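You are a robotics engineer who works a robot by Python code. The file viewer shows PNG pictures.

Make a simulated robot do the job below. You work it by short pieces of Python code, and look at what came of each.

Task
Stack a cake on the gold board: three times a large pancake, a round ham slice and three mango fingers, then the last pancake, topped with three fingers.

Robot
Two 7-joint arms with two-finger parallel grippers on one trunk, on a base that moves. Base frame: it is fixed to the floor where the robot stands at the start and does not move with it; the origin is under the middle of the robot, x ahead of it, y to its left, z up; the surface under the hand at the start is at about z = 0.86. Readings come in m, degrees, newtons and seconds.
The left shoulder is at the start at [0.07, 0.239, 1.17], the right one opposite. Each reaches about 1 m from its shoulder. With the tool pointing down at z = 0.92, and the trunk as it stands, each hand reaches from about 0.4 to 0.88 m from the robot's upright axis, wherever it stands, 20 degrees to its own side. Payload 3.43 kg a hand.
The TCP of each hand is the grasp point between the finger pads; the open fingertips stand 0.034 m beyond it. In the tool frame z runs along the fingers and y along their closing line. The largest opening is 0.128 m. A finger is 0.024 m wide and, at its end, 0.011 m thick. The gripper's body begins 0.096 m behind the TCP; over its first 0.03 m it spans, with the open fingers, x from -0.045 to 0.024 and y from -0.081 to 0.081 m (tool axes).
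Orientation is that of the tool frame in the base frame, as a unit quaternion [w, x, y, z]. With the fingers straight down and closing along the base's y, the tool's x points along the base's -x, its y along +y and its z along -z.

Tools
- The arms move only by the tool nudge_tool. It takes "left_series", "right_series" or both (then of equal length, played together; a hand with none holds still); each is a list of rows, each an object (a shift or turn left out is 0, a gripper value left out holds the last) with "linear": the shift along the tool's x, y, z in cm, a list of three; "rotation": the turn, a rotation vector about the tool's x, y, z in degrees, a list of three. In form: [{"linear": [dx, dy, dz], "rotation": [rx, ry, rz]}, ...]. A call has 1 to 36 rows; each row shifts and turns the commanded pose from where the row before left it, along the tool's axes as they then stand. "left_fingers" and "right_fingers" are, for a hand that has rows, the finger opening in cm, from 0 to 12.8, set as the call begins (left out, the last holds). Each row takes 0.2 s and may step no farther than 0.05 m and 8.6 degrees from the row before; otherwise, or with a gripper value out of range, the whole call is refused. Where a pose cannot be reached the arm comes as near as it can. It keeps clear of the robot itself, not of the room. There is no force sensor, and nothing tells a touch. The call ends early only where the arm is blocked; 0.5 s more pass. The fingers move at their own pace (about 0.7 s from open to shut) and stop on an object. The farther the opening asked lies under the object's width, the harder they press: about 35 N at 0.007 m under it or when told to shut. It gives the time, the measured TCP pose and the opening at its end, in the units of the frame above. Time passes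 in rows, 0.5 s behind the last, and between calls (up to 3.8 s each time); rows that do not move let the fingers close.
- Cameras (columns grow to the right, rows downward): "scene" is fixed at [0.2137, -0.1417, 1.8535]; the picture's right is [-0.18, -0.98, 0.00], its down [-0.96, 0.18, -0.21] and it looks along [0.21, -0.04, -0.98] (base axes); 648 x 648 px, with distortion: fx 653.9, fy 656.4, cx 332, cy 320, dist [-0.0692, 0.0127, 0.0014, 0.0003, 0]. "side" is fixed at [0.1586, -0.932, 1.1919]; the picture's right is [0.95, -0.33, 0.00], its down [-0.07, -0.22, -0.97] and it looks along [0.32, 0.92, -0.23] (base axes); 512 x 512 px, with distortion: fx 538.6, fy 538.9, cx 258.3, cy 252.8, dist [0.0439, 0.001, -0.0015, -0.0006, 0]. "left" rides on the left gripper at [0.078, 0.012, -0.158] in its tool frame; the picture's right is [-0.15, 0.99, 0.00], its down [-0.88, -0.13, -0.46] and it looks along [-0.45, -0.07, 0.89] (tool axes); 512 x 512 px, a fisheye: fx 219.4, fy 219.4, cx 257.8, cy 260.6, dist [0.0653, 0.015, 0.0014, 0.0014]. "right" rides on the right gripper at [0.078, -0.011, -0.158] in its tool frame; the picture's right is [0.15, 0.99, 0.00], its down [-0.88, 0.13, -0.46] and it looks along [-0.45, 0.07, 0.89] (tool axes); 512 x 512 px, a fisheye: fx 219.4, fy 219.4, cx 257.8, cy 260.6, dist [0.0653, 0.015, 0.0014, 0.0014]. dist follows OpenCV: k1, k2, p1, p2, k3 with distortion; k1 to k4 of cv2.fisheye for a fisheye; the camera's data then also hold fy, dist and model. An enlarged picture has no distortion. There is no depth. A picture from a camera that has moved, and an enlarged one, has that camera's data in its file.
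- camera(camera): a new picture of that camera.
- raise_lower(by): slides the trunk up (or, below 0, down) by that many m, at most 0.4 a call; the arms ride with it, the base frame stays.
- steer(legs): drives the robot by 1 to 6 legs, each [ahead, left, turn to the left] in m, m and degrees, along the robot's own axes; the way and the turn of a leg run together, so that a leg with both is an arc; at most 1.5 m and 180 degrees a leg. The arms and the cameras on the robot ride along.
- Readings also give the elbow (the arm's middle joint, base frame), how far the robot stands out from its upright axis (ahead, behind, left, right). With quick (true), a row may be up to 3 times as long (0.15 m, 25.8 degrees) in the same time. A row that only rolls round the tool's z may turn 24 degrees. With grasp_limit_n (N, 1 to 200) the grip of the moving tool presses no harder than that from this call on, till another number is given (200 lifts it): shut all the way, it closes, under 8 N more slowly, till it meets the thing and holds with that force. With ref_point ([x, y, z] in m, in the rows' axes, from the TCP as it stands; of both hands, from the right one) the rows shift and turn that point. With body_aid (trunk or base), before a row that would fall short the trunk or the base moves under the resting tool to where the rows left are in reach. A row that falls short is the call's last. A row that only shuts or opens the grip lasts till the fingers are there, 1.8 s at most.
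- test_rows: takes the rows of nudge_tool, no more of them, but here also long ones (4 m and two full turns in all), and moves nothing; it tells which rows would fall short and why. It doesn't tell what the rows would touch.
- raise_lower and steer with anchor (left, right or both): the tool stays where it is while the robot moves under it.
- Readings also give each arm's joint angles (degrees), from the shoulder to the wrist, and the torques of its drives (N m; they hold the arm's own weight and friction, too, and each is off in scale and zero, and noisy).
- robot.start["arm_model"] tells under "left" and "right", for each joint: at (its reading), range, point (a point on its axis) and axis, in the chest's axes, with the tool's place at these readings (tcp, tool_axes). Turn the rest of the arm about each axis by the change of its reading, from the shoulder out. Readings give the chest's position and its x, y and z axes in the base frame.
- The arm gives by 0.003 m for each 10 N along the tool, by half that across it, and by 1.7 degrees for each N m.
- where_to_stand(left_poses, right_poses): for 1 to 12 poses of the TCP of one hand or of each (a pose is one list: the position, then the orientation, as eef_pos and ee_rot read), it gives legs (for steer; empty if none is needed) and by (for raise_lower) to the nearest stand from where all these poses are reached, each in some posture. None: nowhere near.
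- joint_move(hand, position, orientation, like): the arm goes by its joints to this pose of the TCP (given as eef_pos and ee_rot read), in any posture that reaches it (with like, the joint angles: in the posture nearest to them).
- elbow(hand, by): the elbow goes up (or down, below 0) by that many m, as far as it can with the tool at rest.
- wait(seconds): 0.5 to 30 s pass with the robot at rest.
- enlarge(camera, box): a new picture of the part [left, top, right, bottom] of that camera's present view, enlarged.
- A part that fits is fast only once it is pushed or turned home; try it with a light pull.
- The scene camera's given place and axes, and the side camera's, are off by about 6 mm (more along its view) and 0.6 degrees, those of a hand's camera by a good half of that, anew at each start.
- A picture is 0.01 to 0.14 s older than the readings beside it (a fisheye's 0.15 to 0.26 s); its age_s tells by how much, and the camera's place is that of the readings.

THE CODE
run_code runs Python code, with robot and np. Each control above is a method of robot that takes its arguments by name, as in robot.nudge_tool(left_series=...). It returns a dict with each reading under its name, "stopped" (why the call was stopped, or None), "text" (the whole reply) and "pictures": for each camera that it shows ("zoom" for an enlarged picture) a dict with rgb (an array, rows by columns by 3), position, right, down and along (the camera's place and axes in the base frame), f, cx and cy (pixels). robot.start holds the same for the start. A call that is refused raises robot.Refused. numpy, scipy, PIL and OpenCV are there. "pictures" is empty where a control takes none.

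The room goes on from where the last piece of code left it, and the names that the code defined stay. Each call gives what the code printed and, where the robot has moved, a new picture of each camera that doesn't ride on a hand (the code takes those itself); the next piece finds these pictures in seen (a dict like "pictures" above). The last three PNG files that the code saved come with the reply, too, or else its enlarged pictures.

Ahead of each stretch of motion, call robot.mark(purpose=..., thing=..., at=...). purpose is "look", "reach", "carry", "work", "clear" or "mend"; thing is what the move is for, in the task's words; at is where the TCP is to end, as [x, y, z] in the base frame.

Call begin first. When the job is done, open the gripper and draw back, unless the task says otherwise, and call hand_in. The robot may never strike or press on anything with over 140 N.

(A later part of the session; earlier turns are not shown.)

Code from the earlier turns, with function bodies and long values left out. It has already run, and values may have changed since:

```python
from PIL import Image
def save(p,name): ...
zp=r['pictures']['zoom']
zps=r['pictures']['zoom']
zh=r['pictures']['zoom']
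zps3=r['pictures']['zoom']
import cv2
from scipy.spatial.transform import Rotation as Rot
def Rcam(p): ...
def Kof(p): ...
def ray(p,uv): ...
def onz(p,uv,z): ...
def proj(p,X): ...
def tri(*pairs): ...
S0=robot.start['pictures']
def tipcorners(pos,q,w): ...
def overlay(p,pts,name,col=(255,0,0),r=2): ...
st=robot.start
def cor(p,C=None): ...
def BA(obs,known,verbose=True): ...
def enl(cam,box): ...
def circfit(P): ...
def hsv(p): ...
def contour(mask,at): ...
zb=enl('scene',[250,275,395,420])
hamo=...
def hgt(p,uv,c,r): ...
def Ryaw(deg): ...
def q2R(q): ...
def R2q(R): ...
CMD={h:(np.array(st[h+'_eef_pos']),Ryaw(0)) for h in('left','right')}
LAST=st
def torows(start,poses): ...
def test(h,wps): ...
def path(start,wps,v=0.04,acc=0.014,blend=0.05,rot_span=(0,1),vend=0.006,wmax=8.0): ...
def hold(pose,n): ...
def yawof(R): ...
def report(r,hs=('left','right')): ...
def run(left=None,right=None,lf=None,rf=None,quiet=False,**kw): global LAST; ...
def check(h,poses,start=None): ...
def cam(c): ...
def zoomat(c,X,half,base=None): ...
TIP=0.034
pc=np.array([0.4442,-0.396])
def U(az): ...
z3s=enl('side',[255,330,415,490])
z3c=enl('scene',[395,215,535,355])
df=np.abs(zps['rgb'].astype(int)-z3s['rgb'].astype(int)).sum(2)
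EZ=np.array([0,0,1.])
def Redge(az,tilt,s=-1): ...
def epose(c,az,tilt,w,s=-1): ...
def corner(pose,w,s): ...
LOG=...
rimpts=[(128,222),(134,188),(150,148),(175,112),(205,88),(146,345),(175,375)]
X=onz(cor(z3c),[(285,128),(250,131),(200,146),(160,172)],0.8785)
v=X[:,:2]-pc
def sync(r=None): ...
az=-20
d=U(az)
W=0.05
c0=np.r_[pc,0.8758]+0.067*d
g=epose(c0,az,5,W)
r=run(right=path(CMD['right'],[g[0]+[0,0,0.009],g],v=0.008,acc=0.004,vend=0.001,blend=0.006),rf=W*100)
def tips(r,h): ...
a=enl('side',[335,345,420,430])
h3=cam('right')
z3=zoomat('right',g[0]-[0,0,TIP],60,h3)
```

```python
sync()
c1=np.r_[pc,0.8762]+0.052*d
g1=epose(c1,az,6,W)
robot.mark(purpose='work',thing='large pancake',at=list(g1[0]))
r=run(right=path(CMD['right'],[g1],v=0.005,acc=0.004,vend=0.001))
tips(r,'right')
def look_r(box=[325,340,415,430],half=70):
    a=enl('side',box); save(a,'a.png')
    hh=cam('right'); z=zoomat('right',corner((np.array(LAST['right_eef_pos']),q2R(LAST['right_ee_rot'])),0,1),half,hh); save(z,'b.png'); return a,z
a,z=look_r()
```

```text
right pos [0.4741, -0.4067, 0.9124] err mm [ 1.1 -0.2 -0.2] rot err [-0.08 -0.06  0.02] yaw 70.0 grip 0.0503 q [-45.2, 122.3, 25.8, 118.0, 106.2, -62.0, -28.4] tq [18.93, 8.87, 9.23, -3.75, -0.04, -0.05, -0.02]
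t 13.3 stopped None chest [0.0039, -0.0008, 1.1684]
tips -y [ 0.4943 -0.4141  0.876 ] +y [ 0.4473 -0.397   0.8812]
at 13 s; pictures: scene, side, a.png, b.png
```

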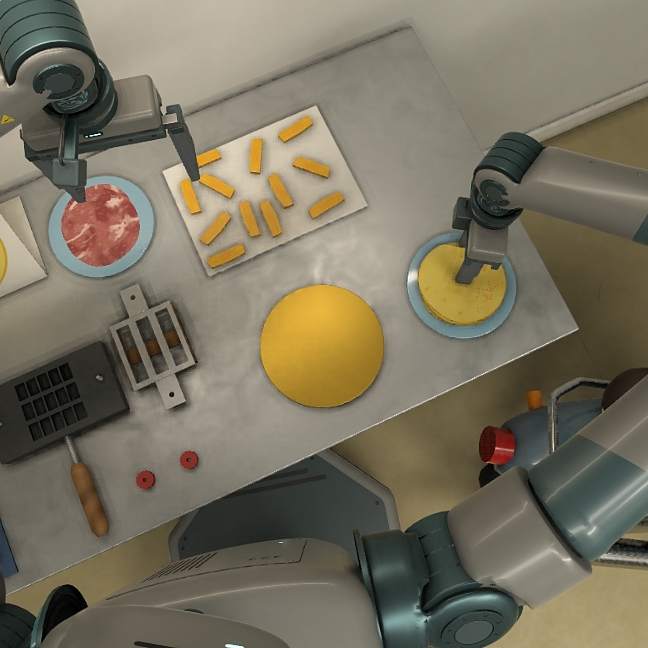

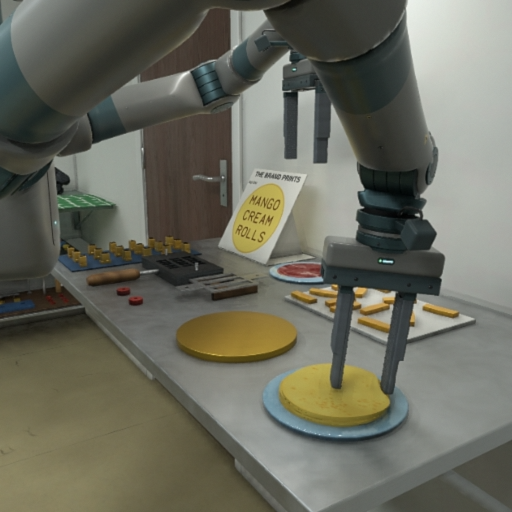

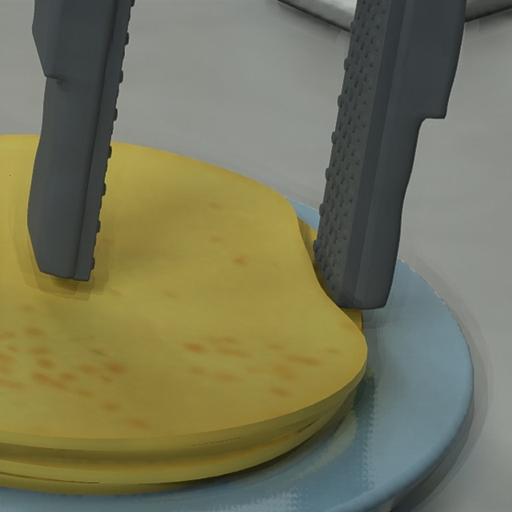

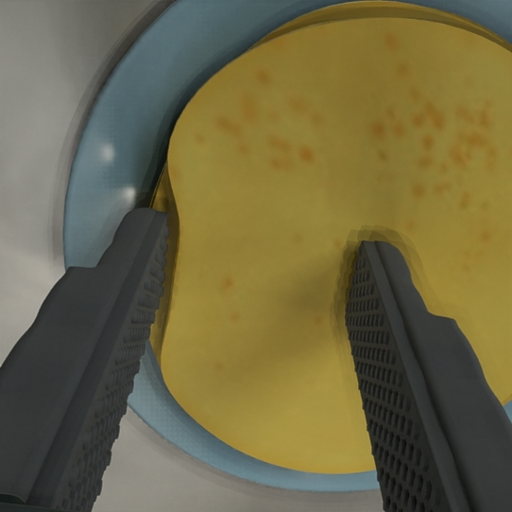

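```python
sync()
c2=np.r_[pc,0.8825]+0.041*d
g2=epose(c2,az,6,W)
robot.mark(purpose='work',thing='large pancake',at=list(g2[0]))
r=run(right=path(CMD['right'],[g2],v=0.005,acc=0.004,vend=0.001))
tips(r,'right')
a,z=look_r([315,335,405,425])
```

```text
right pos [0.4608, -0.4012, 0.9199] err mm [-1.9  1.5  1. ] rot err [-0.08 -0.06  0.02] yaw 70.0 grip 0.0503 q [-43.2, 121.5, 25.2, 120.4, 105.8, -62.7, -26.9] tq [19.39, 8.66, 8.25, -2.86, 0.05, -0.03, -0.23]
t 14.4 stopped None chest [0.0038, -0.0007, 1.1684]
tips -y [ 0.481  -0.4086  0.8835] +y [ 0.434  -0.3915  0.8887]
at 14 s; pictures: scene, side, a.png, b.png
```

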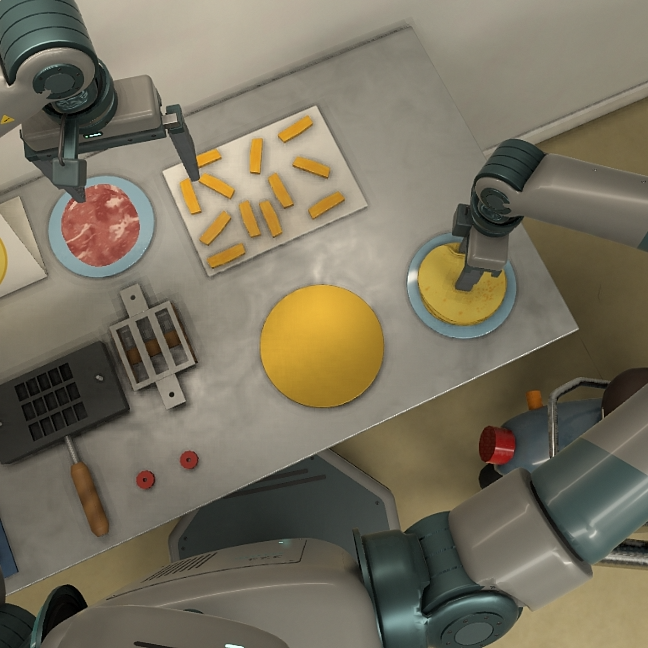

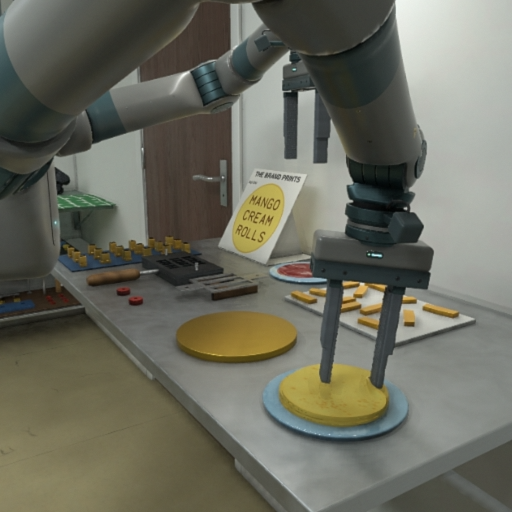

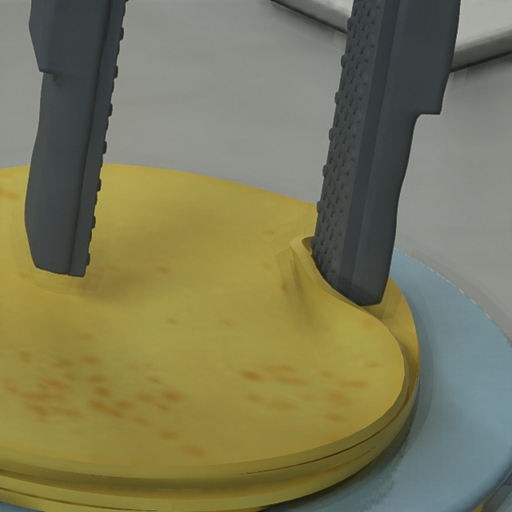

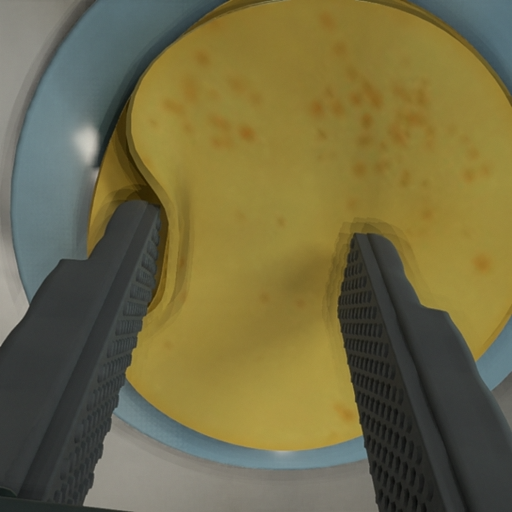

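```python
sync()
W=0.036
c3=np.r_[pc,0.8828]+0.037*d
g3=epose(c3,az,6,W)
robot.mark(purpose='work',thing='large pancake',at=list(g3[0]))
r=run(right=[g3],rf=W*100,grasp_limit_n=3)
tips(r,'right')
a,z=look_r([315,335,405,425],55)
```

```text
right pos [0.4668, -0.4028, 0.9191] err mm [1.3 0.9 0.6] rot err [0.07 0.32 0.02] yaw 70.0 grip 0.0351 q [-44.1, 122.0, 25.6, 119.1, 106.5, -62.6, -27.9] tq [18.56, 9.64, 9.16, -3.88, 0.0, 0.07, -0.17]
t 15.5 stopped None chest [0.004, -0.0008, 1.1684]
tips -y [ 0.4797 -0.4075  0.8834] +y [ 0.4469 -0.3956  0.8872]
at 16 s; pictures: scene, side, a.png, b.png
```

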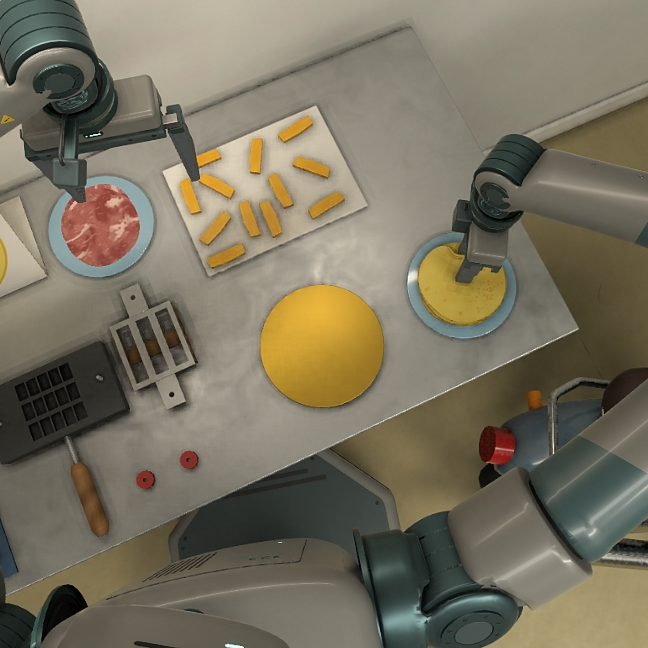

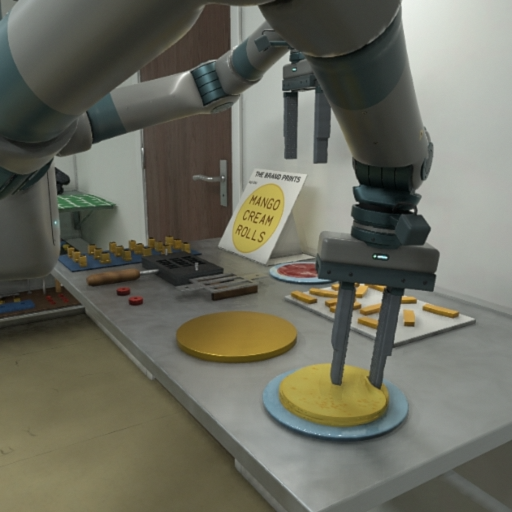

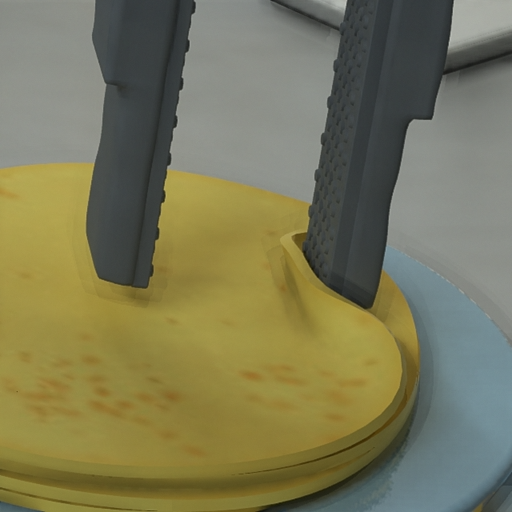

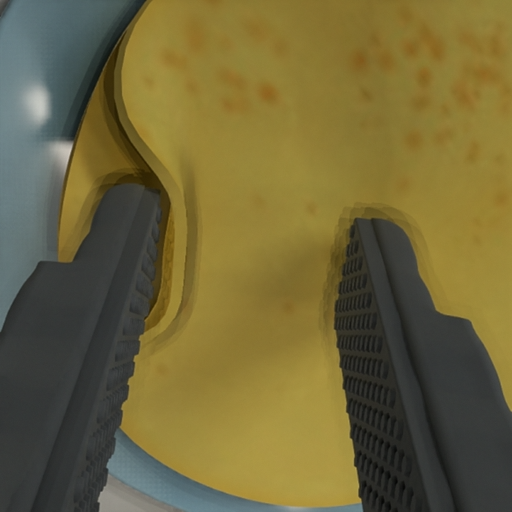

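```python
sync()
W=0.02
g4=epose(np.r_[pc,0.8812]+0.037*d,az,6,W)
robot.mark(purpose='work',thing='large pancake',at=list(g4[0]))
r=run(right=[g4],rf=W*100,grasp_limit_n=3)
tips(r,'right')
a,z=look_r([315,335,405,425],55); save(a,'c.png')
sync()
g5=epose(np.r_[pc,0.8812]+0.0345*d,az,6,0.004)
r=run(right=[g5,g5,g5],rf=0,grasp_limit_n=6)
tips(r,'right')
a,z=look_r([315,335,405,425],55)
```

```text
right pos [0.4739, -0.4057, 0.9142] err mm [ 0.9  0.8 -1.9] rot err [ 0.08 -0.09  0.02] yaw 70.0 grip 0.0233 q [-44.7, 122.0, 25.7, 118.0, 106.4, -62.2, -28.8] tq [20.05, 8.73, 9.07, -3.19, -0.1, 0.03, -0.03]
t 16.5 stopped None chest [0.004, -0.0008, 1.1684]
tips -y [ 0.4815 -0.4084  0.8792] +y [ 0.4597 -0.4005  0.8816]
right pos [0.4772, -0.4092, 0.9167] err mm [-0.9 -0.9  1.5] rot err [-0.25  0.38  0.04] yaw 70.0 grip 0.0023 q [-45.0, 122.4, 25.9, 116.9, 107.1, -62.7, -29.7] tq [20.09, 8.57, 9.07, -3.73, 0.02, -0.13, -0.05]
t 17.7 stopped None chest [0.004, -0.0007, 1.1684]
tips -y [ 0.4747 -0.4085  0.8828] +y [ 0.4726 -0.4077  0.883 ]
at 18 s; pictures: scene, side, c.png, a.png, b.png
```

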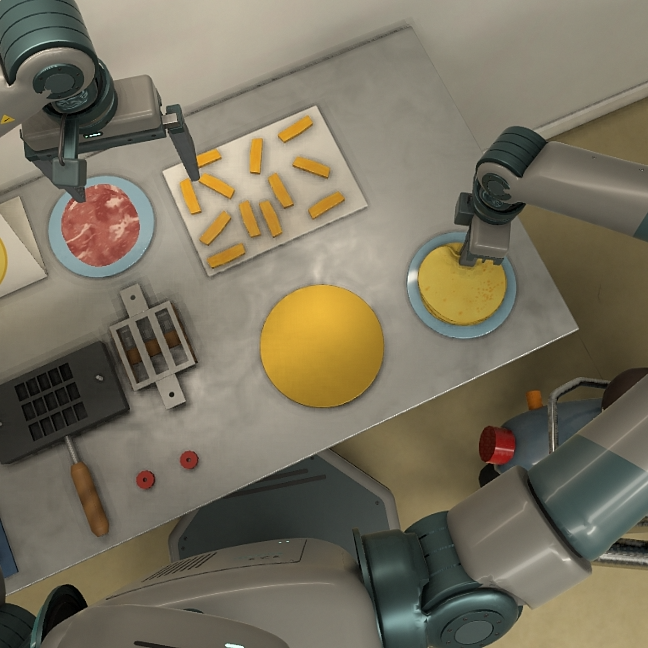

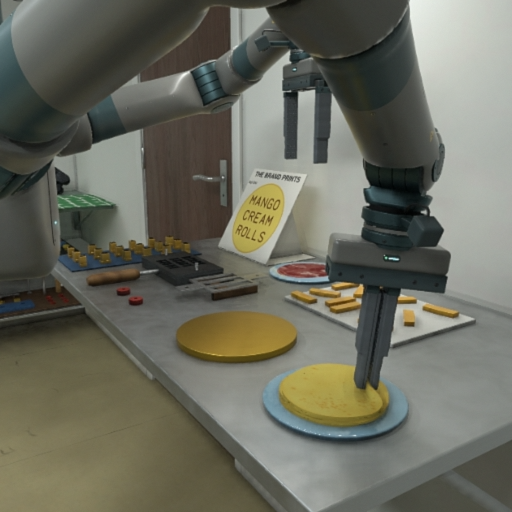

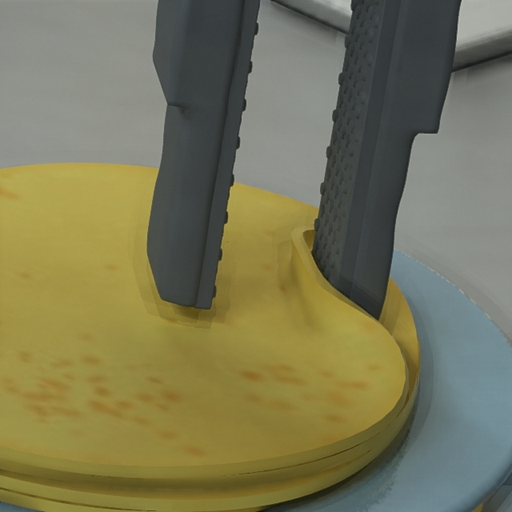

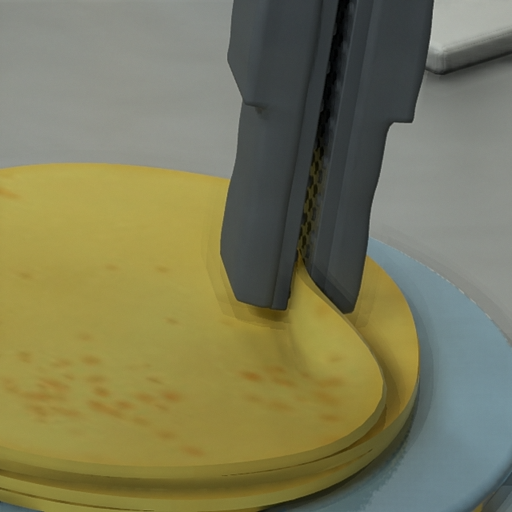

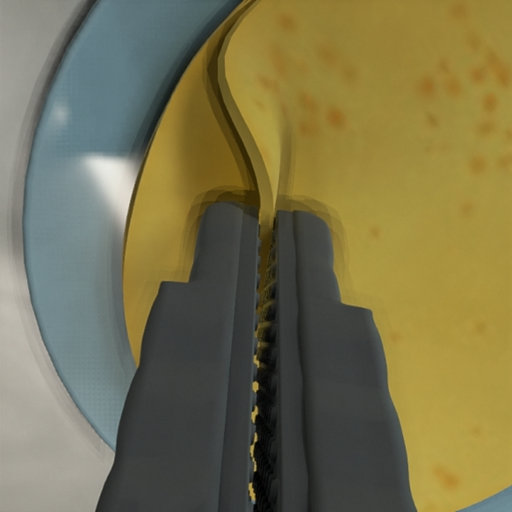

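```python
# estimate of the true pose: commanded pose, corrected by a running mean of the readings
CMD['right']=(g5[0]+np.array([-0.0008,-0.0019,0.0006]),g5[1])
CMD['left']=(np.array(st['left_eef_pos']),Ryaw(0))
NREAD={'left':1,'right':9}
_run=run
def run(left=None,right=None,free=True,**kw):
    before={h:CMD[h][0].copy() for h in CMD}
    r=_run(left=left,right=right,**kw)
    for h,s in(('left',left),('right',right)):
        if s and free and np.linalg.norm(CMD[h][0]-before[h])>0.002:
            e=np.array(r[h+'_eef_pos'])-CMD[h][0]; dr=Rot.from_matrix(q2R(r[h+'_ee_rot'])@CMD[h][1].T).as_rotvec()
            NREAD[h]=min(NREAD[h]+1,8); a=1/NREAD[h]
            if np.linalg.norm(e)>0.005: print('LARGE ERROR',h,e); continue
            CMD[h]=(CMD[h][0]+a*e,Rot.from_rotvec(a*dr).as_matrix()@CMD[h][1])
    return r
def hfix(p,h):
    """put a hand picture at the estimated true pose instead of the noisy reading"""
    pm,Rm=np.array(LAST[h+'_eef_pos']),q2R(LAST[h+'_ee_rot']); pt,Rt=CMD[h]
    Rc=Rcam(p); loc=MOUNT[h]; q=dict(p)
    Rtool=Rc.T@loc[1]
    off=Rtool.T@(np.array(p['position'])-pm)
    q['position']=pt+Rt@off; R2=loc[1]@Rt.T; q['right'],q['down'],q['along']=R2; return q
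MOUNT={}
for h,sy in(('left',1),('right',-1)):
    al=np.array([-0.4508,-sy*0.0678,0.890]); al/=np.linalg.norm(al); ri=np.cross(al,EZ); ri/=np.linalg.norm(ri); ri*=np.sign(ri[1]); MOUNT[h]=(None,np.array([ri,np.cross(al,ri),al])); print(MOUNT[h][1].ravel())
top=np.r_[pc,0.878+0.15+TIP]-0.04*d
robot.mark(purpose='carry',thing='large pancake',at=list(top))
p,R=CMD['right']
r=run(right=path(CMD['right'],[p+0.05*EZ-0.012*d,(top,Redge(az,6))],v=0.022,acc=0.006,vend=0.004,blend=0.05))
a=enl('side',[215,230,445,460]); save(a,'a.png')
hh=cam('right'); save(hh,'b.png')
hl=cam('left'); c=zoomat('left',top-[0,0,0.11],75,hl); save(c,'c.png')
```

```text
[-0.1487  0.9889  0.     -0.8801 -0.1324 -0.4559 -0.4508 -0.0678  0.89  ]
[ 0.1487  0.9889 -0.     -0.8801  0.1324 -0.4559 -0.4508  0.0678  0.89  ]
right pos [0.4075, -0.3824, 1.0611] err mm [ 0.9 -0.1 -0.9] rot err [-0.21  0.13 -0.06] yaw 70.0 grip 0.0023 q [-22.0, 118.4, 28.1, 127.3, 118.6, -79.6, -24.2] tq [14.89, 12.41, 9.05, -4.53, 0.08, -0.02, -0.12]
t 20.4 stopped None chest [0.0035, -0.0008, 1.1689]
at 21 s; pictures: scene, side, a.png, b.png, c.png
```

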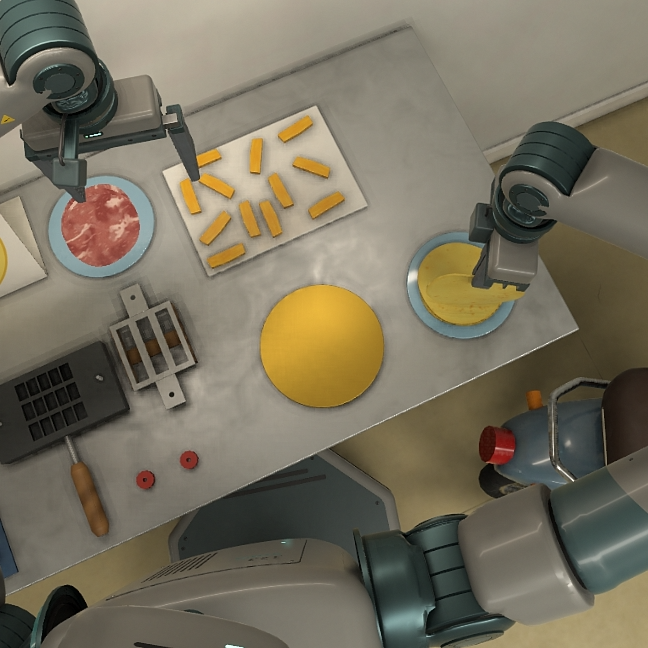

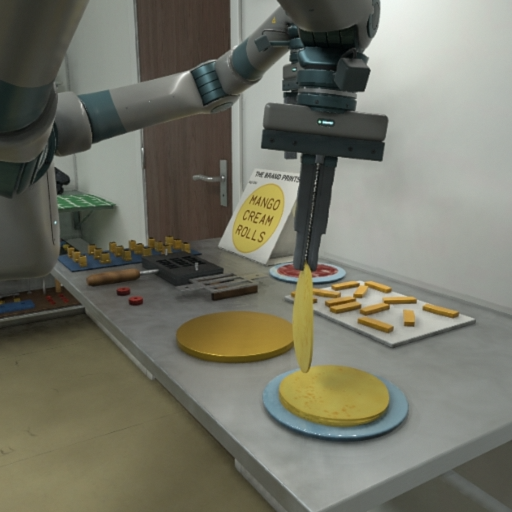

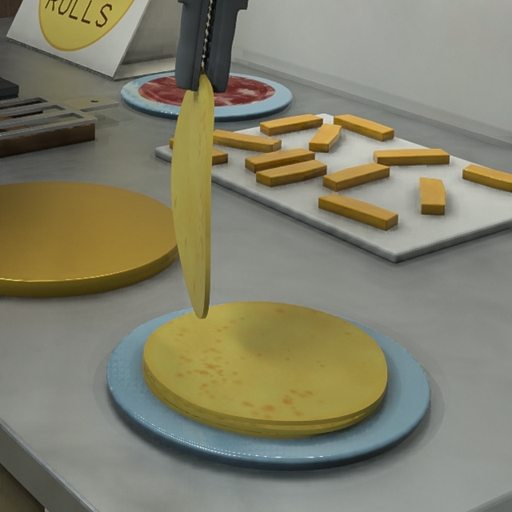

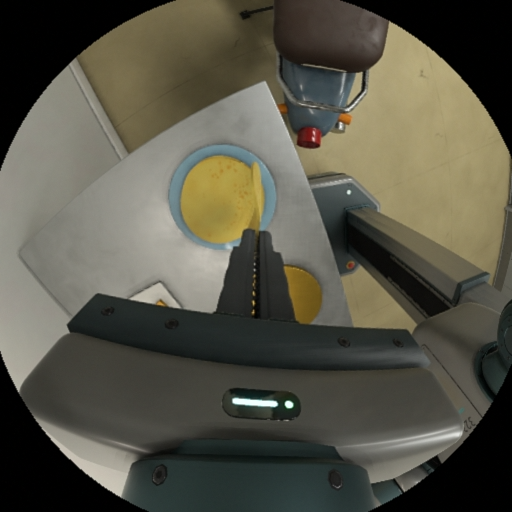

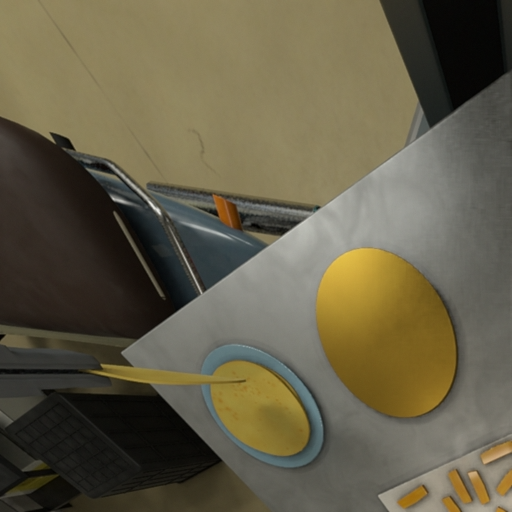

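```python
def onplane(p,uv,X0,n):
    dd=ray(p,uv); o=np.array(p['position']); t=((X0-o)@n)/(dd@n); return (o+dd*t[:,None]).squeeze()
tip=corner(CMD['right'],0,1); print('tip',tip)
B=tri((cor(a),(204,318)),(cor(c),(245,380)));print(B)
nrm=U(70)
print(onplane(cor(a),[(204,318)],tip,nrm))
for dx in(-0.0675,0,0.0675):
    for zz in (0.9,0.96): print(dx,zz,proj(cor(a),np.r_[tip[:2],zz]+dx*nrm))
# silhouette check: disc of radius 67.5 mm hanging with its centre zc
im=a['rgb'].copy()
for zc,col in((tip[2]-0.058,(255,0,0)),(tip[2]-0.068,(0,0,255))):
    for t in np.linspace(0,2*np.pi,60):
        u=proj(cor(a),np.r_[tip[:2],zc]+0.0675*(np.cos(t)*nrm+np.sin(t)*EZ)); cv2.circle(im,(int(u[0]),int(u[1])),1,col,-1)
Image.fromarray(im).save('a.png')
sc1=enl('scene',[395,205,545,355]); save(sc1,'b.png')
zz=zoomat('right',np.r_[pc,0.9],70,hh); save(zz,'c.png')
```

```text
tip [ 0.4034 -0.3811  1.0281]
(array([ 0.4071, -0.3742,  0.8923]), [0.0047, 0.0047])
[ 0.4083 -0.3829  0.8967]
-0.0675 0.9 [202.6073 373.4491]
-0.0675 0.96 [204.9886 258.3332]
0 0.9 [194.3704 312.2213]
0 0.96 [196.3278 207.6362]
0.0675 0.9 [187.6423 262.209 ]
0.0675 0.96 [189.2847 166.4082]
at 24 s; pictures: a.png, b.png, c.png
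```

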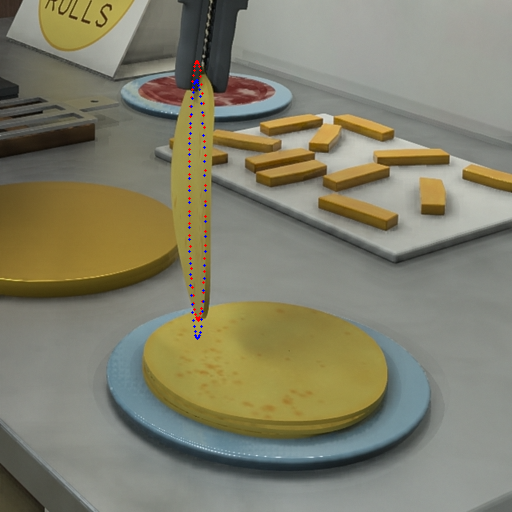

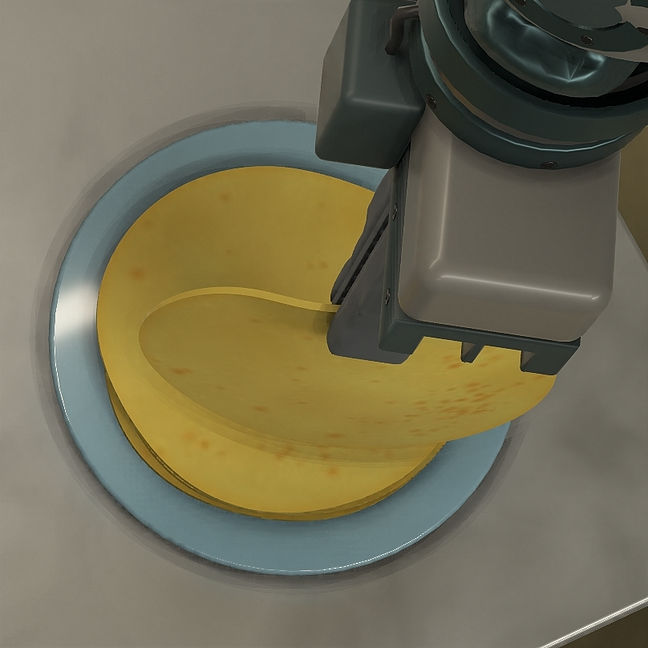

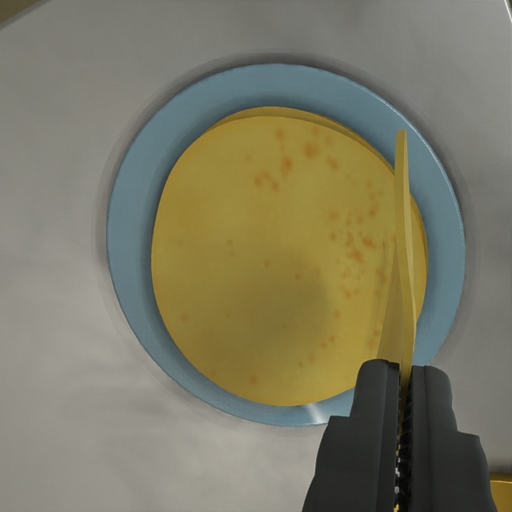

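```python
from scipy.interpolate import CubicSpline
H=hsv(zb); cB=contour((H[...,1]>120),(324,324)); cb=circfit(onz(cor(zb),cB,0.870))[0]; print('board',cb)
def lay(center,zs,az,L,Rad,s=-1,t0=10,t1=35,hend=0.011,step=0.014):
    """tip path that rolls a hanging sheet (length L under the tips) on to a surface at zs"""
    d=U(az); A=np.r_[center[:2],zs]-Rad*d; k=L/0.126
    K=np.array([(-0.014,0.140),(0.0,0.125),(0.018,0.116),(0.04,0.099),(0.07,0.069),(0.10,0.037),(0.123,0.011)])*k; K[-1,1]=hend
    u=np.r_[0,np.cumsum(np.linalg.norm(np.diff(K,axis=0),axis=1))]; cs=CubicSpline(u,K,bc_type='natural')
    n=int(np.ceil(u[-1]/step))+1; w=np.ones(n); w[-1]=0.35; w[-2]=0.7; w[0]=0.8; f=np.r_[0,np.cumsum(w)/w.sum()]
    out=[]
    for fi in f:
        sh=cs(fi*u[-1]); out.append(epose(A+sh[0]*d+sh[1]*EZ,az,t0+(t1-t0)*fi,0.0,s))
    return out
LP=lay(cb,0.872,az,0.126,0.0675)
p,R=CMD['right']
T=path(CMD['right'],[LP[0][0]-0.012*d+0.014*EZ,LP[0]],v=0.035,acc=0.008,vend=0.008,blend=0.06)
if check('right',T+LP[1:]):
    robot.mark(purpose='carry',thing='large pancake',at=list(LP[-1][0]))
    k=8
    r=run(right=T+LP[1:k])
    a=enl('side',[140,210,320,390]); save(a,'a.png')
    hh=cam('right'); save(hh,'b.png')
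```

```text
board [ 0.3874 -0.1626]
right 27 every row is in reach
right pos [0.3899, -0.1651, 0.9851] err mm [-0.2 -1.5 -0.1] rot err [-0.19 -0.14  0.19] yaw 70.0 grip 0.0023 q [-58.4, 140.4, 56.1, 128.0, 126.4, -64.8, -1.5] tq [24.17, 1.67, 8.78, -2.75, 0.2, 0.1, -0.02]
t 28.0 stopped None chest [0.0045, -0.0007, 1.1697]
at 28 s; pictures: scene, side, a.png, b.png
```

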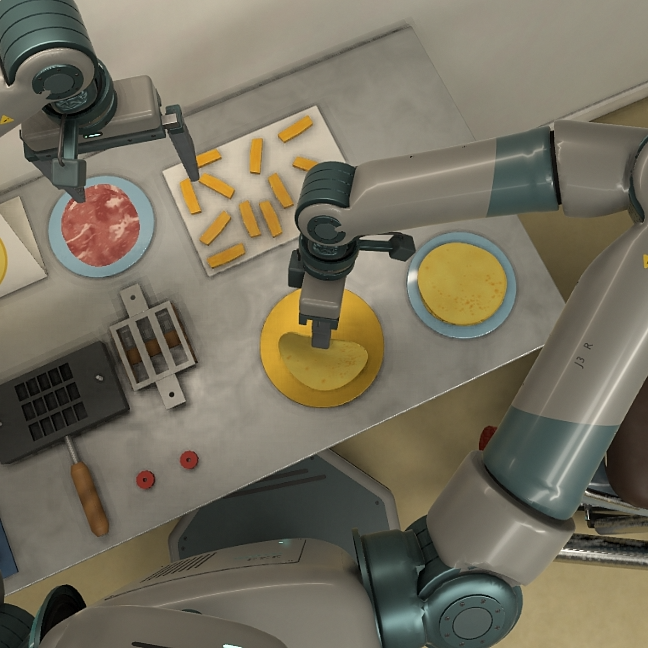

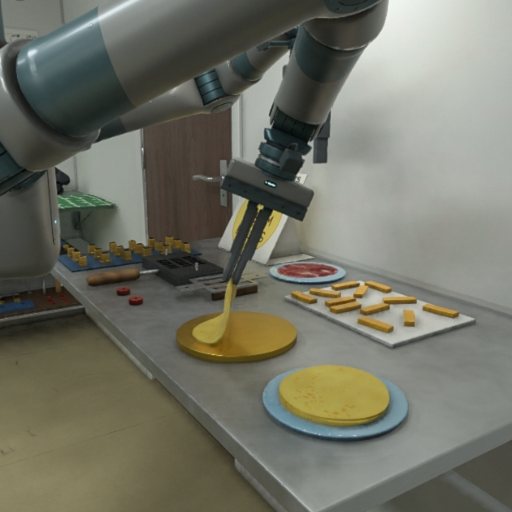

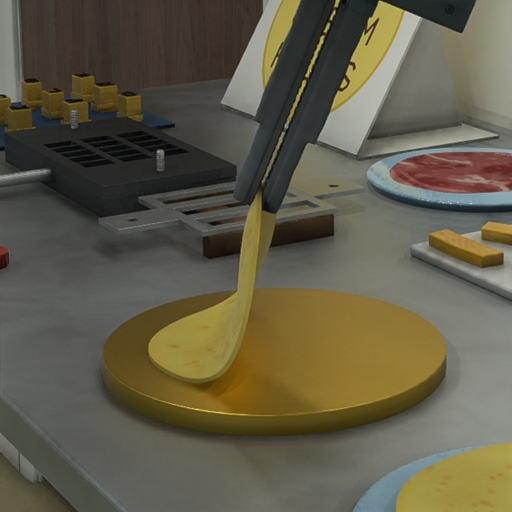

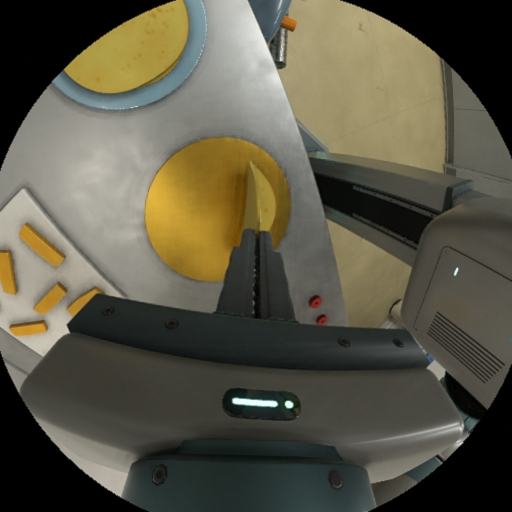

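```python
r=run(right=LP[k:])
a=enl('side',[165,260,315,410]); save(a,'a.png')
sc1=enl('scene',[250,275,395,420]); save(sc1,'b.png')
hh=cam('right'); z=zoomat('right',np.r_[cb,0.875],90,hh); save(z,'c.png')
```

```text
right pos [0.4575, -0.1887, 0.911] err mm [-0.3 -0.4  0.1] rot err [-0.14 -0.29 -0.05] yaw 70.0 grip 0.0023 q [-66.4, 145.7, 44.3, 107.0, 139.5, -66.4, -28.1] tq [27.53, 1.23, 7.93, -3.39, 0.19, -0.03, -0.09]
t 30.4 stopped None chest [0.0049, -0.0007, 1.1696]
at 30 s; pictures: scene, side, a.png, b.png, c.png
```

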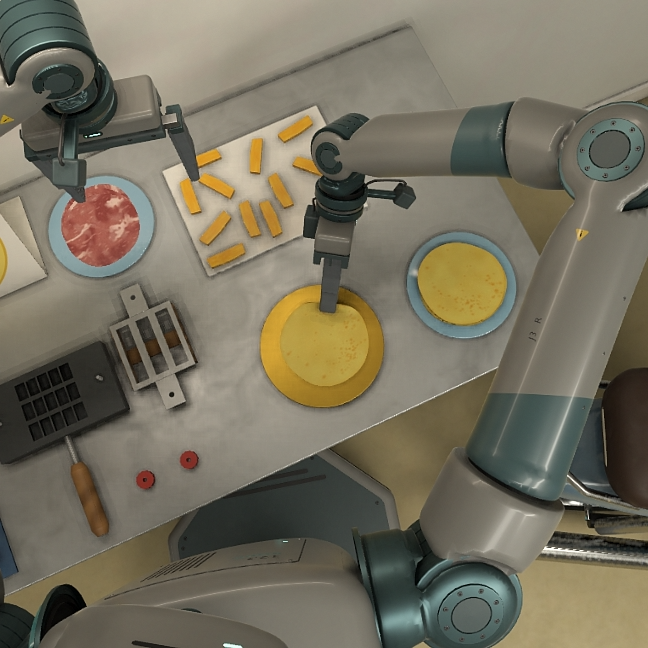

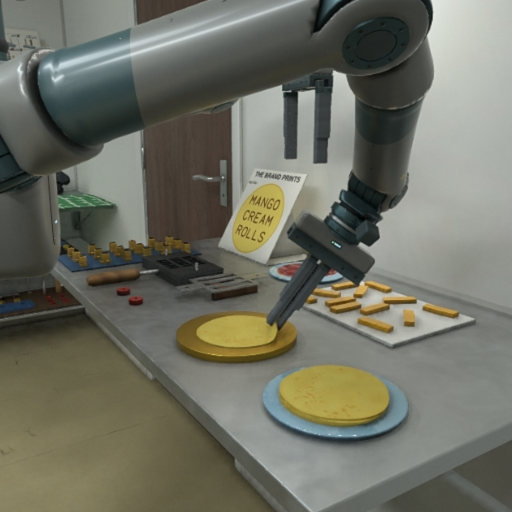

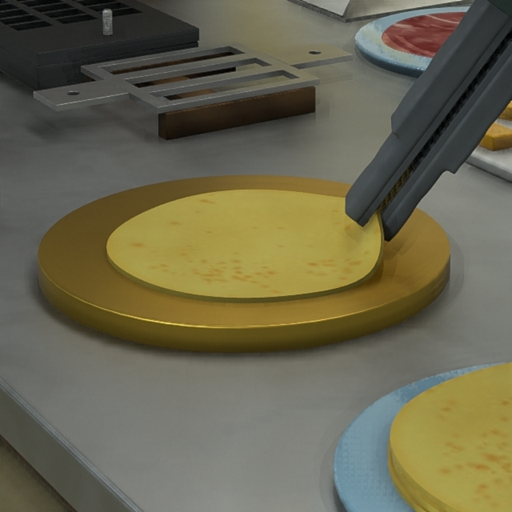

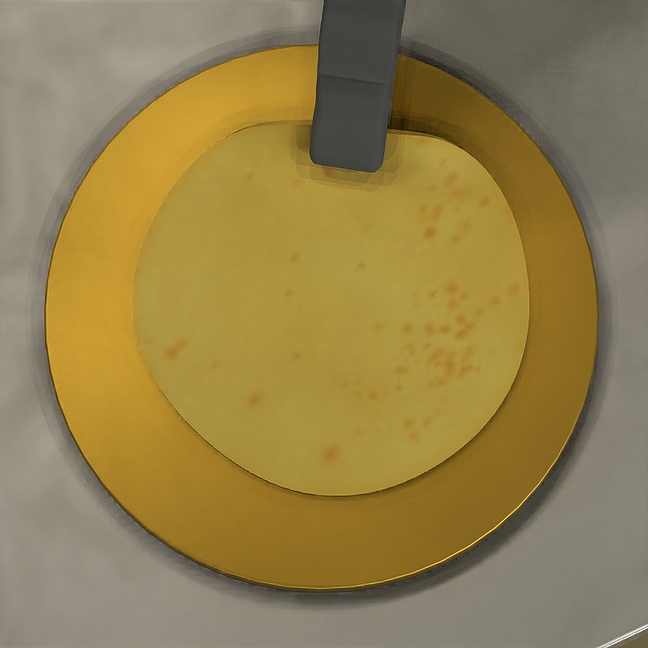

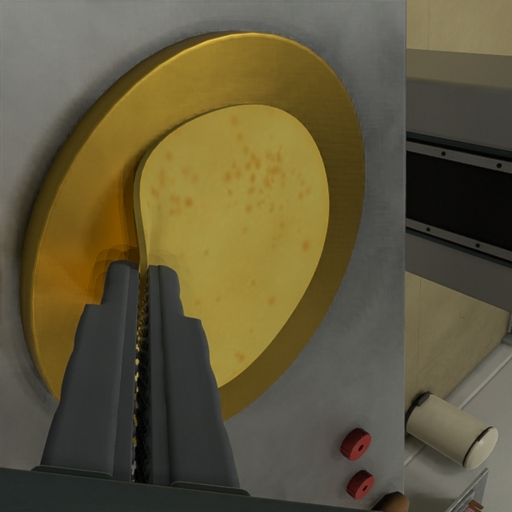

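```python
p,R=CMD['right']
park=epose(np.r_[pc,0.96]+0.06*d,az,8,0.02)
C=hold((p,R),1)+path(CMD['right'],[p+0.016*d+0.010*EZ,p+0.02*d+0.07*EZ,park],v=0.04,acc=0.009,blend=0.04,rot_span=(0.08,1))
if check('right',C):
    robot.mark(purpose='clear',thing='large pancake',at=list(park[0]))
    r=run(right=C,rf=0.9)
    a=enl('side',[165,260,315,410]); save(a,'a.png')
    sc1=enl('scene',[250,275,395,420]); save(sc1,'b.png')
    hR=cam('right'); zR=zoomat('right',np.r_[pc,0.875],65,hR); save(zR,'c.png')
```

```text
right 13 every row is in reach
right pos [0.4974, -0.4137, 0.9938] err mm [ 1.7  1.1 -1.3] rot err [-0.19  0.03 -0.25] yaw 70.0 grip 0.0083 q [-40.4, 122.3, 31.9, 111.2, 115.5, -74.3, -34.5] tq [20.64, 10.54, 9.14, -4.57, -0.16, -0.02, -0.03]
t 33.8 stopped None chest [0.0047, -0.0015, 1.169]
at 34 s; pictures: scene, side, a.png, b.png, c.png
```

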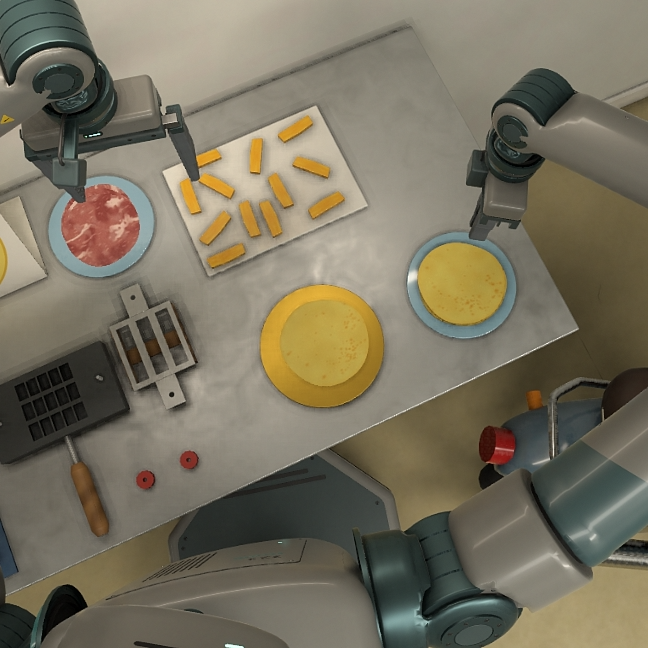

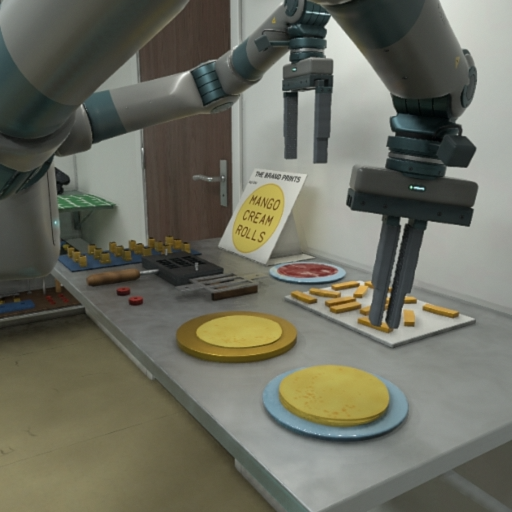

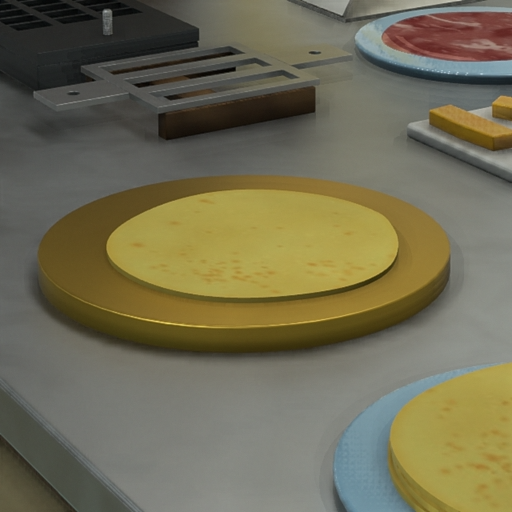

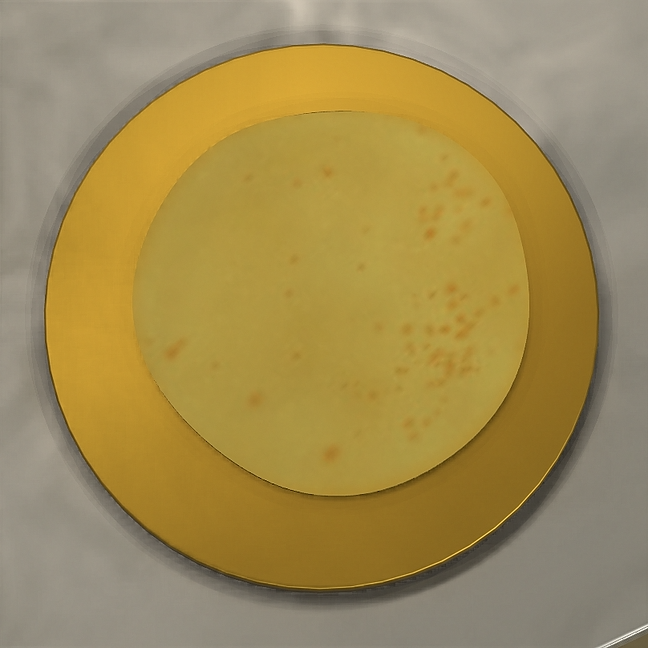

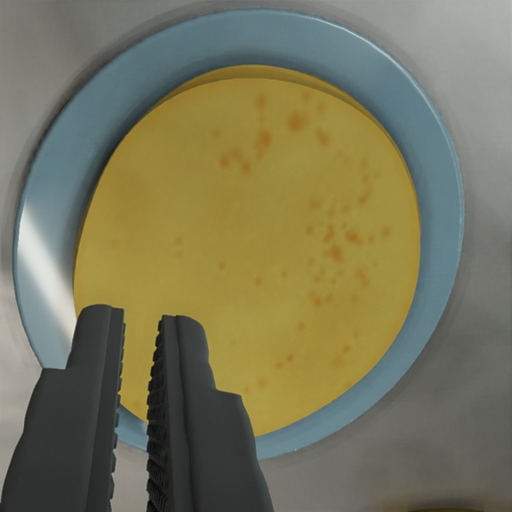

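```python
pan=[(134,300),(145,235),(185,170),(250,125),(340,111),(425,125),(485,170),(520,230),(529,300),(515,380),(470,445),(400,484),(335,495),(260,480),(200,440),(150,370)]
c1p=circfit(onz(cor(sc1),pan,0.875)); print('pancake1',c1p)
hc=circfit(onz(cor(zh),hamo,0.872))[0]; print('ham',hc)
azh=165; dh=U(azh)
hov=epose(np.r_[hc,0.872+0.022]+0.066*dh,azh,8,0.02,s=1)
Pl=path(CMD['left'],[hov],v=0.04,acc=0.012)
LPh=lay(cb,0.875,100,0.113,0.061,s=1)
test('left',[hov,epose(np.r_[hc,1.02]-0.03*dh,azh,8,0.02,s=1),LPh[0],LPh[5],LPh[-1]])
if check('left',Pl):
    robot.mark(purpose='reach',thing='round ham slice',at=list(hov[0]))
    r=run(left=Pl,lf=2.0)
    hL=cam('left'); zL=zoomat('left',np.r_[hc,0.872],75,hL); save(zL,'a.png')
    aS=enl('side',[250,225,335,310]); save(aS,'b.png')
    zm2=enl('scene',[155,85,375,305]); save(zm2,'c.png')
```

```text
pancake1 (array([ 0.3904, -0.1678]), np.float64(0.06718932349863607), np.float64(0.001977655849268581))
ham [0.638  0.1463]
left every row is in reach
left 12 every row is in reach
left pos [0.581, 0.1646, 0.9296] err mm [1.7 2.5 0.5] rot err [ 0.11  0.13 -0.31] yaw 75.0 grip 0.0199 q [90.8, 39.7, -91.2, 113.6, -96.6, 85.0, -31.0] tq [22.28, -0.7, 6.9, -0.9, -0.1, 0.05, 0.1]
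t 37.4 stopped None chest [0.0046, -0.0015, 1.1674]
at 37 s; pictures: scene, side, a.png, b.png, c.png
```

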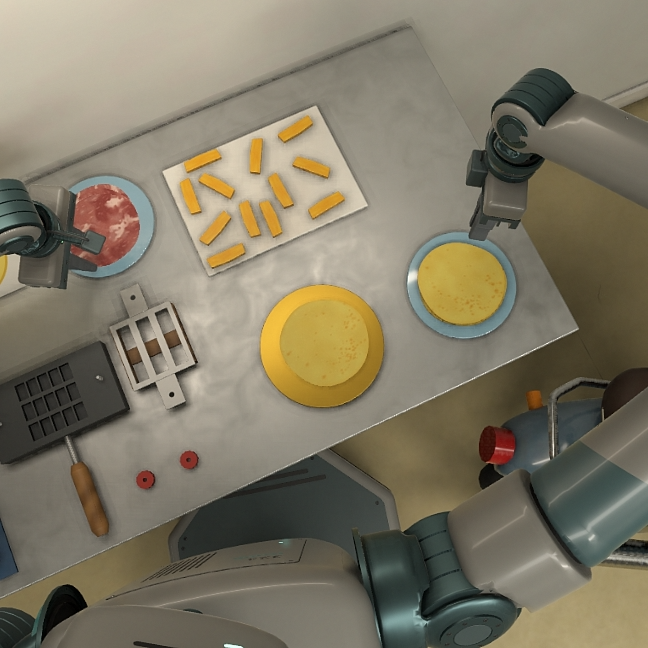

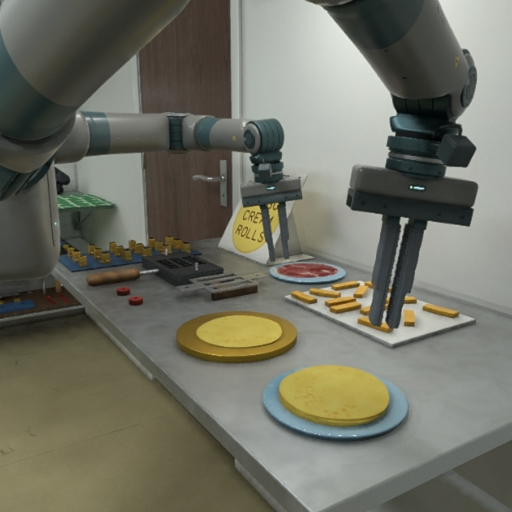

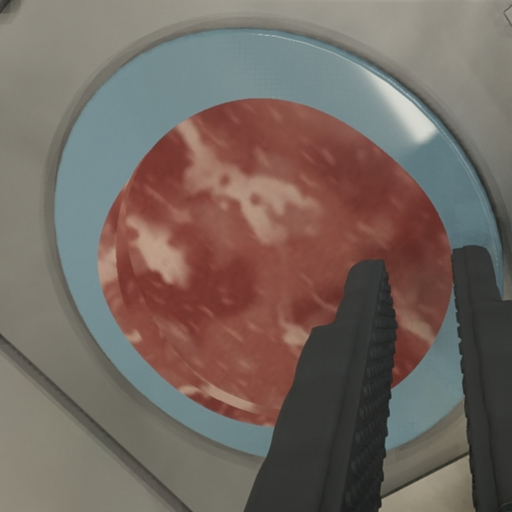

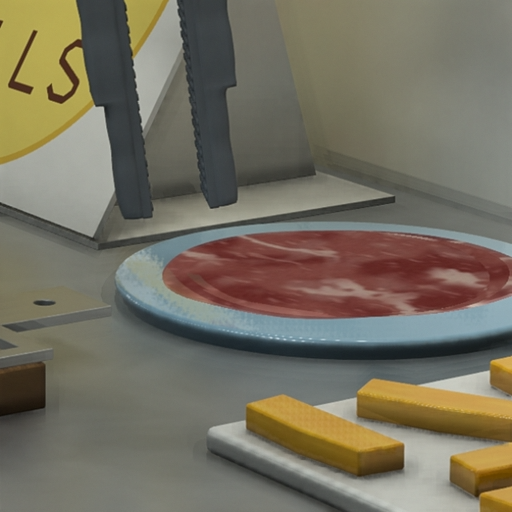

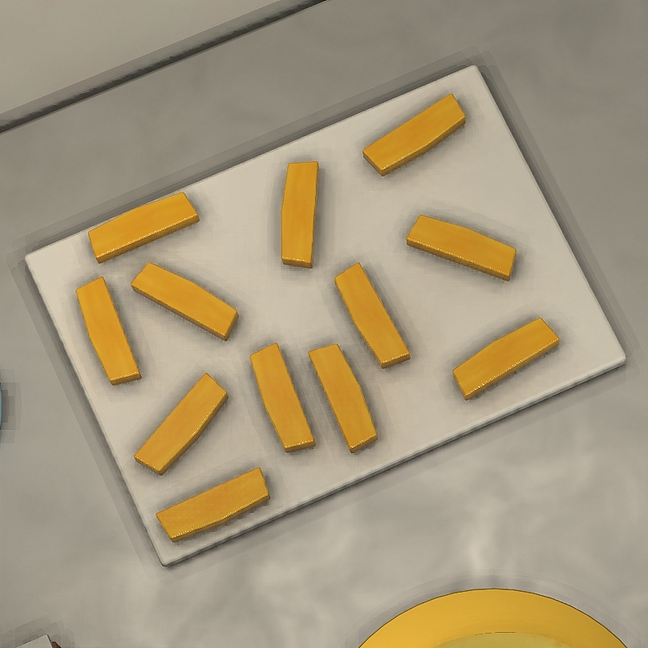

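```python
def ortho(p,c,half,z,res=0.0004):
    n=int(2*half/res); xs=c[0]+half-np.arange(n)*res; ys=c[1]+half-np.arange(n)*res
    X=np.stack(list(np.meshgrid(xs,ys,indexing='ij'))+[np.full((n,n),z)],-1).reshape(-1,3)
    cc=(X-p['position'])@Rcam(p).T
    if p.get('model'): u=proj(p,X)
    else: u=np.c_[cc[:,0]/cc[:,2]*p['f']+p['cx'],cc[:,1]/cc[:,2]*p['f']+p['cy']]
    u=u.reshape(n,n,2).astype(np.float32)
    return cv2.remap(np.ascontiguousarray(p['rgb']),u[...,0],u[...,1],cv2.INTER_LINEAR)
def ncc_shift(A,B,m,maxs=15):
    A=cv2.GaussianBlur(A[...,1].astype(np.float32),(0,0),2.5);B=cv2.GaussianBlur(B[...,1].astype(np.float32),(0,0),2.5)
    y0,y1,x0,x1=m; t=A[y0:y1,x0:x1]; s=B[y0-maxs:y1+maxs,x0-maxs:x1+maxs]
    R=cv2.matchTemplate(s,t,cv2.TM_CCOEFF_NORMED); i,j=np.unravel_index(R.argmax(),R.shape); return (i-maxs,j-maxs,round(float(R.max()),3))
aS2=enl('side',[265,232,350,317])
for z in np.arange(0.869,0.8751,0.001):
    A=ortho(cor(zh),hc,0.08,z);B=ortho(cor(aS2),hc,0.08,z);C_=ortho(cor(hfix(zL,'left')),hc,0.08,z)
    print(round(z,4),'scene-side',ncc_shift(A,B,(110,280,120,310),30),'scene-left',ncc_shift(A,C_,(110,260,200,310),30))
z=0.872
Image.fromarray(np.hstack([ortho(cor(zh),hc,0.09,z),ortho(cor(aS2),hc,0.09,z),ortho(cor(hfix(zL,'left')),hc,0.09,z)])).save('a.png')
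def tipov(p,h,w,name,scale=1):
    pose=CMD[h]; im=cv2.resize(p['rgb'],None,fx=scale,fy=scale,interpolation=cv2.INTER_CUBIC)
    for s in(1,-1):
        for sx in(1,-1):
            u=(proj(p,pose[0]+pose[1]@np.array([sx*0.012,s*w/2,TIP]))+0.5)*scale-0.5
            if np.all(np.abs(u)<1e4): cv2.circle(im,(int(round(u[0])),int(round(u[1]))),2,(255,0,0) if sx>0 else (0,255,0),-1)
    Image.fromarray(im).save(name)
aS3=enl('side',[255,240,305,290]); tipov(cor(aS3),'left',0.02,'b.png')
tipov(cor(hfix(zL,'left')),'left',0.02,'c.png')
```

```text
0.869 scene-side (np.int64(2), np.int64(-3), 0.995) scene-left (np.int64(3), np.int64(2), 0.998)
0.87 scene-side (np.int64(5), np.int64(5), 0.995) scene-left (np.int64(3), np.int64(2), 0.997)
0.871 scene-side (np.int64(8), np.int64(13), 0.994) scene-left (np.int64(3), np.int64(1), 0.996)
0.872 scene-side (np.int64(10), np.int64(21), 0.993) scene-left (np.int64(4), np.int64(1), 0.995)
0.873 scene-side (np.int64(13), np.int64(28), 0.993) scene-left (np.int64(4), np.int64(0), 0.994)
0.874 scene-side (np.int64(17), np.int64(30), 0.923) scene-left (np.int64(4), np.int64(0), 0.992)
0.875 scene-side (np.int64(23), np.int64(30), 0.728) scene-left (np.int64(5), np.int64(-1), 0.99)
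at 37 s; pictures: a.png, b.png, c.png
```

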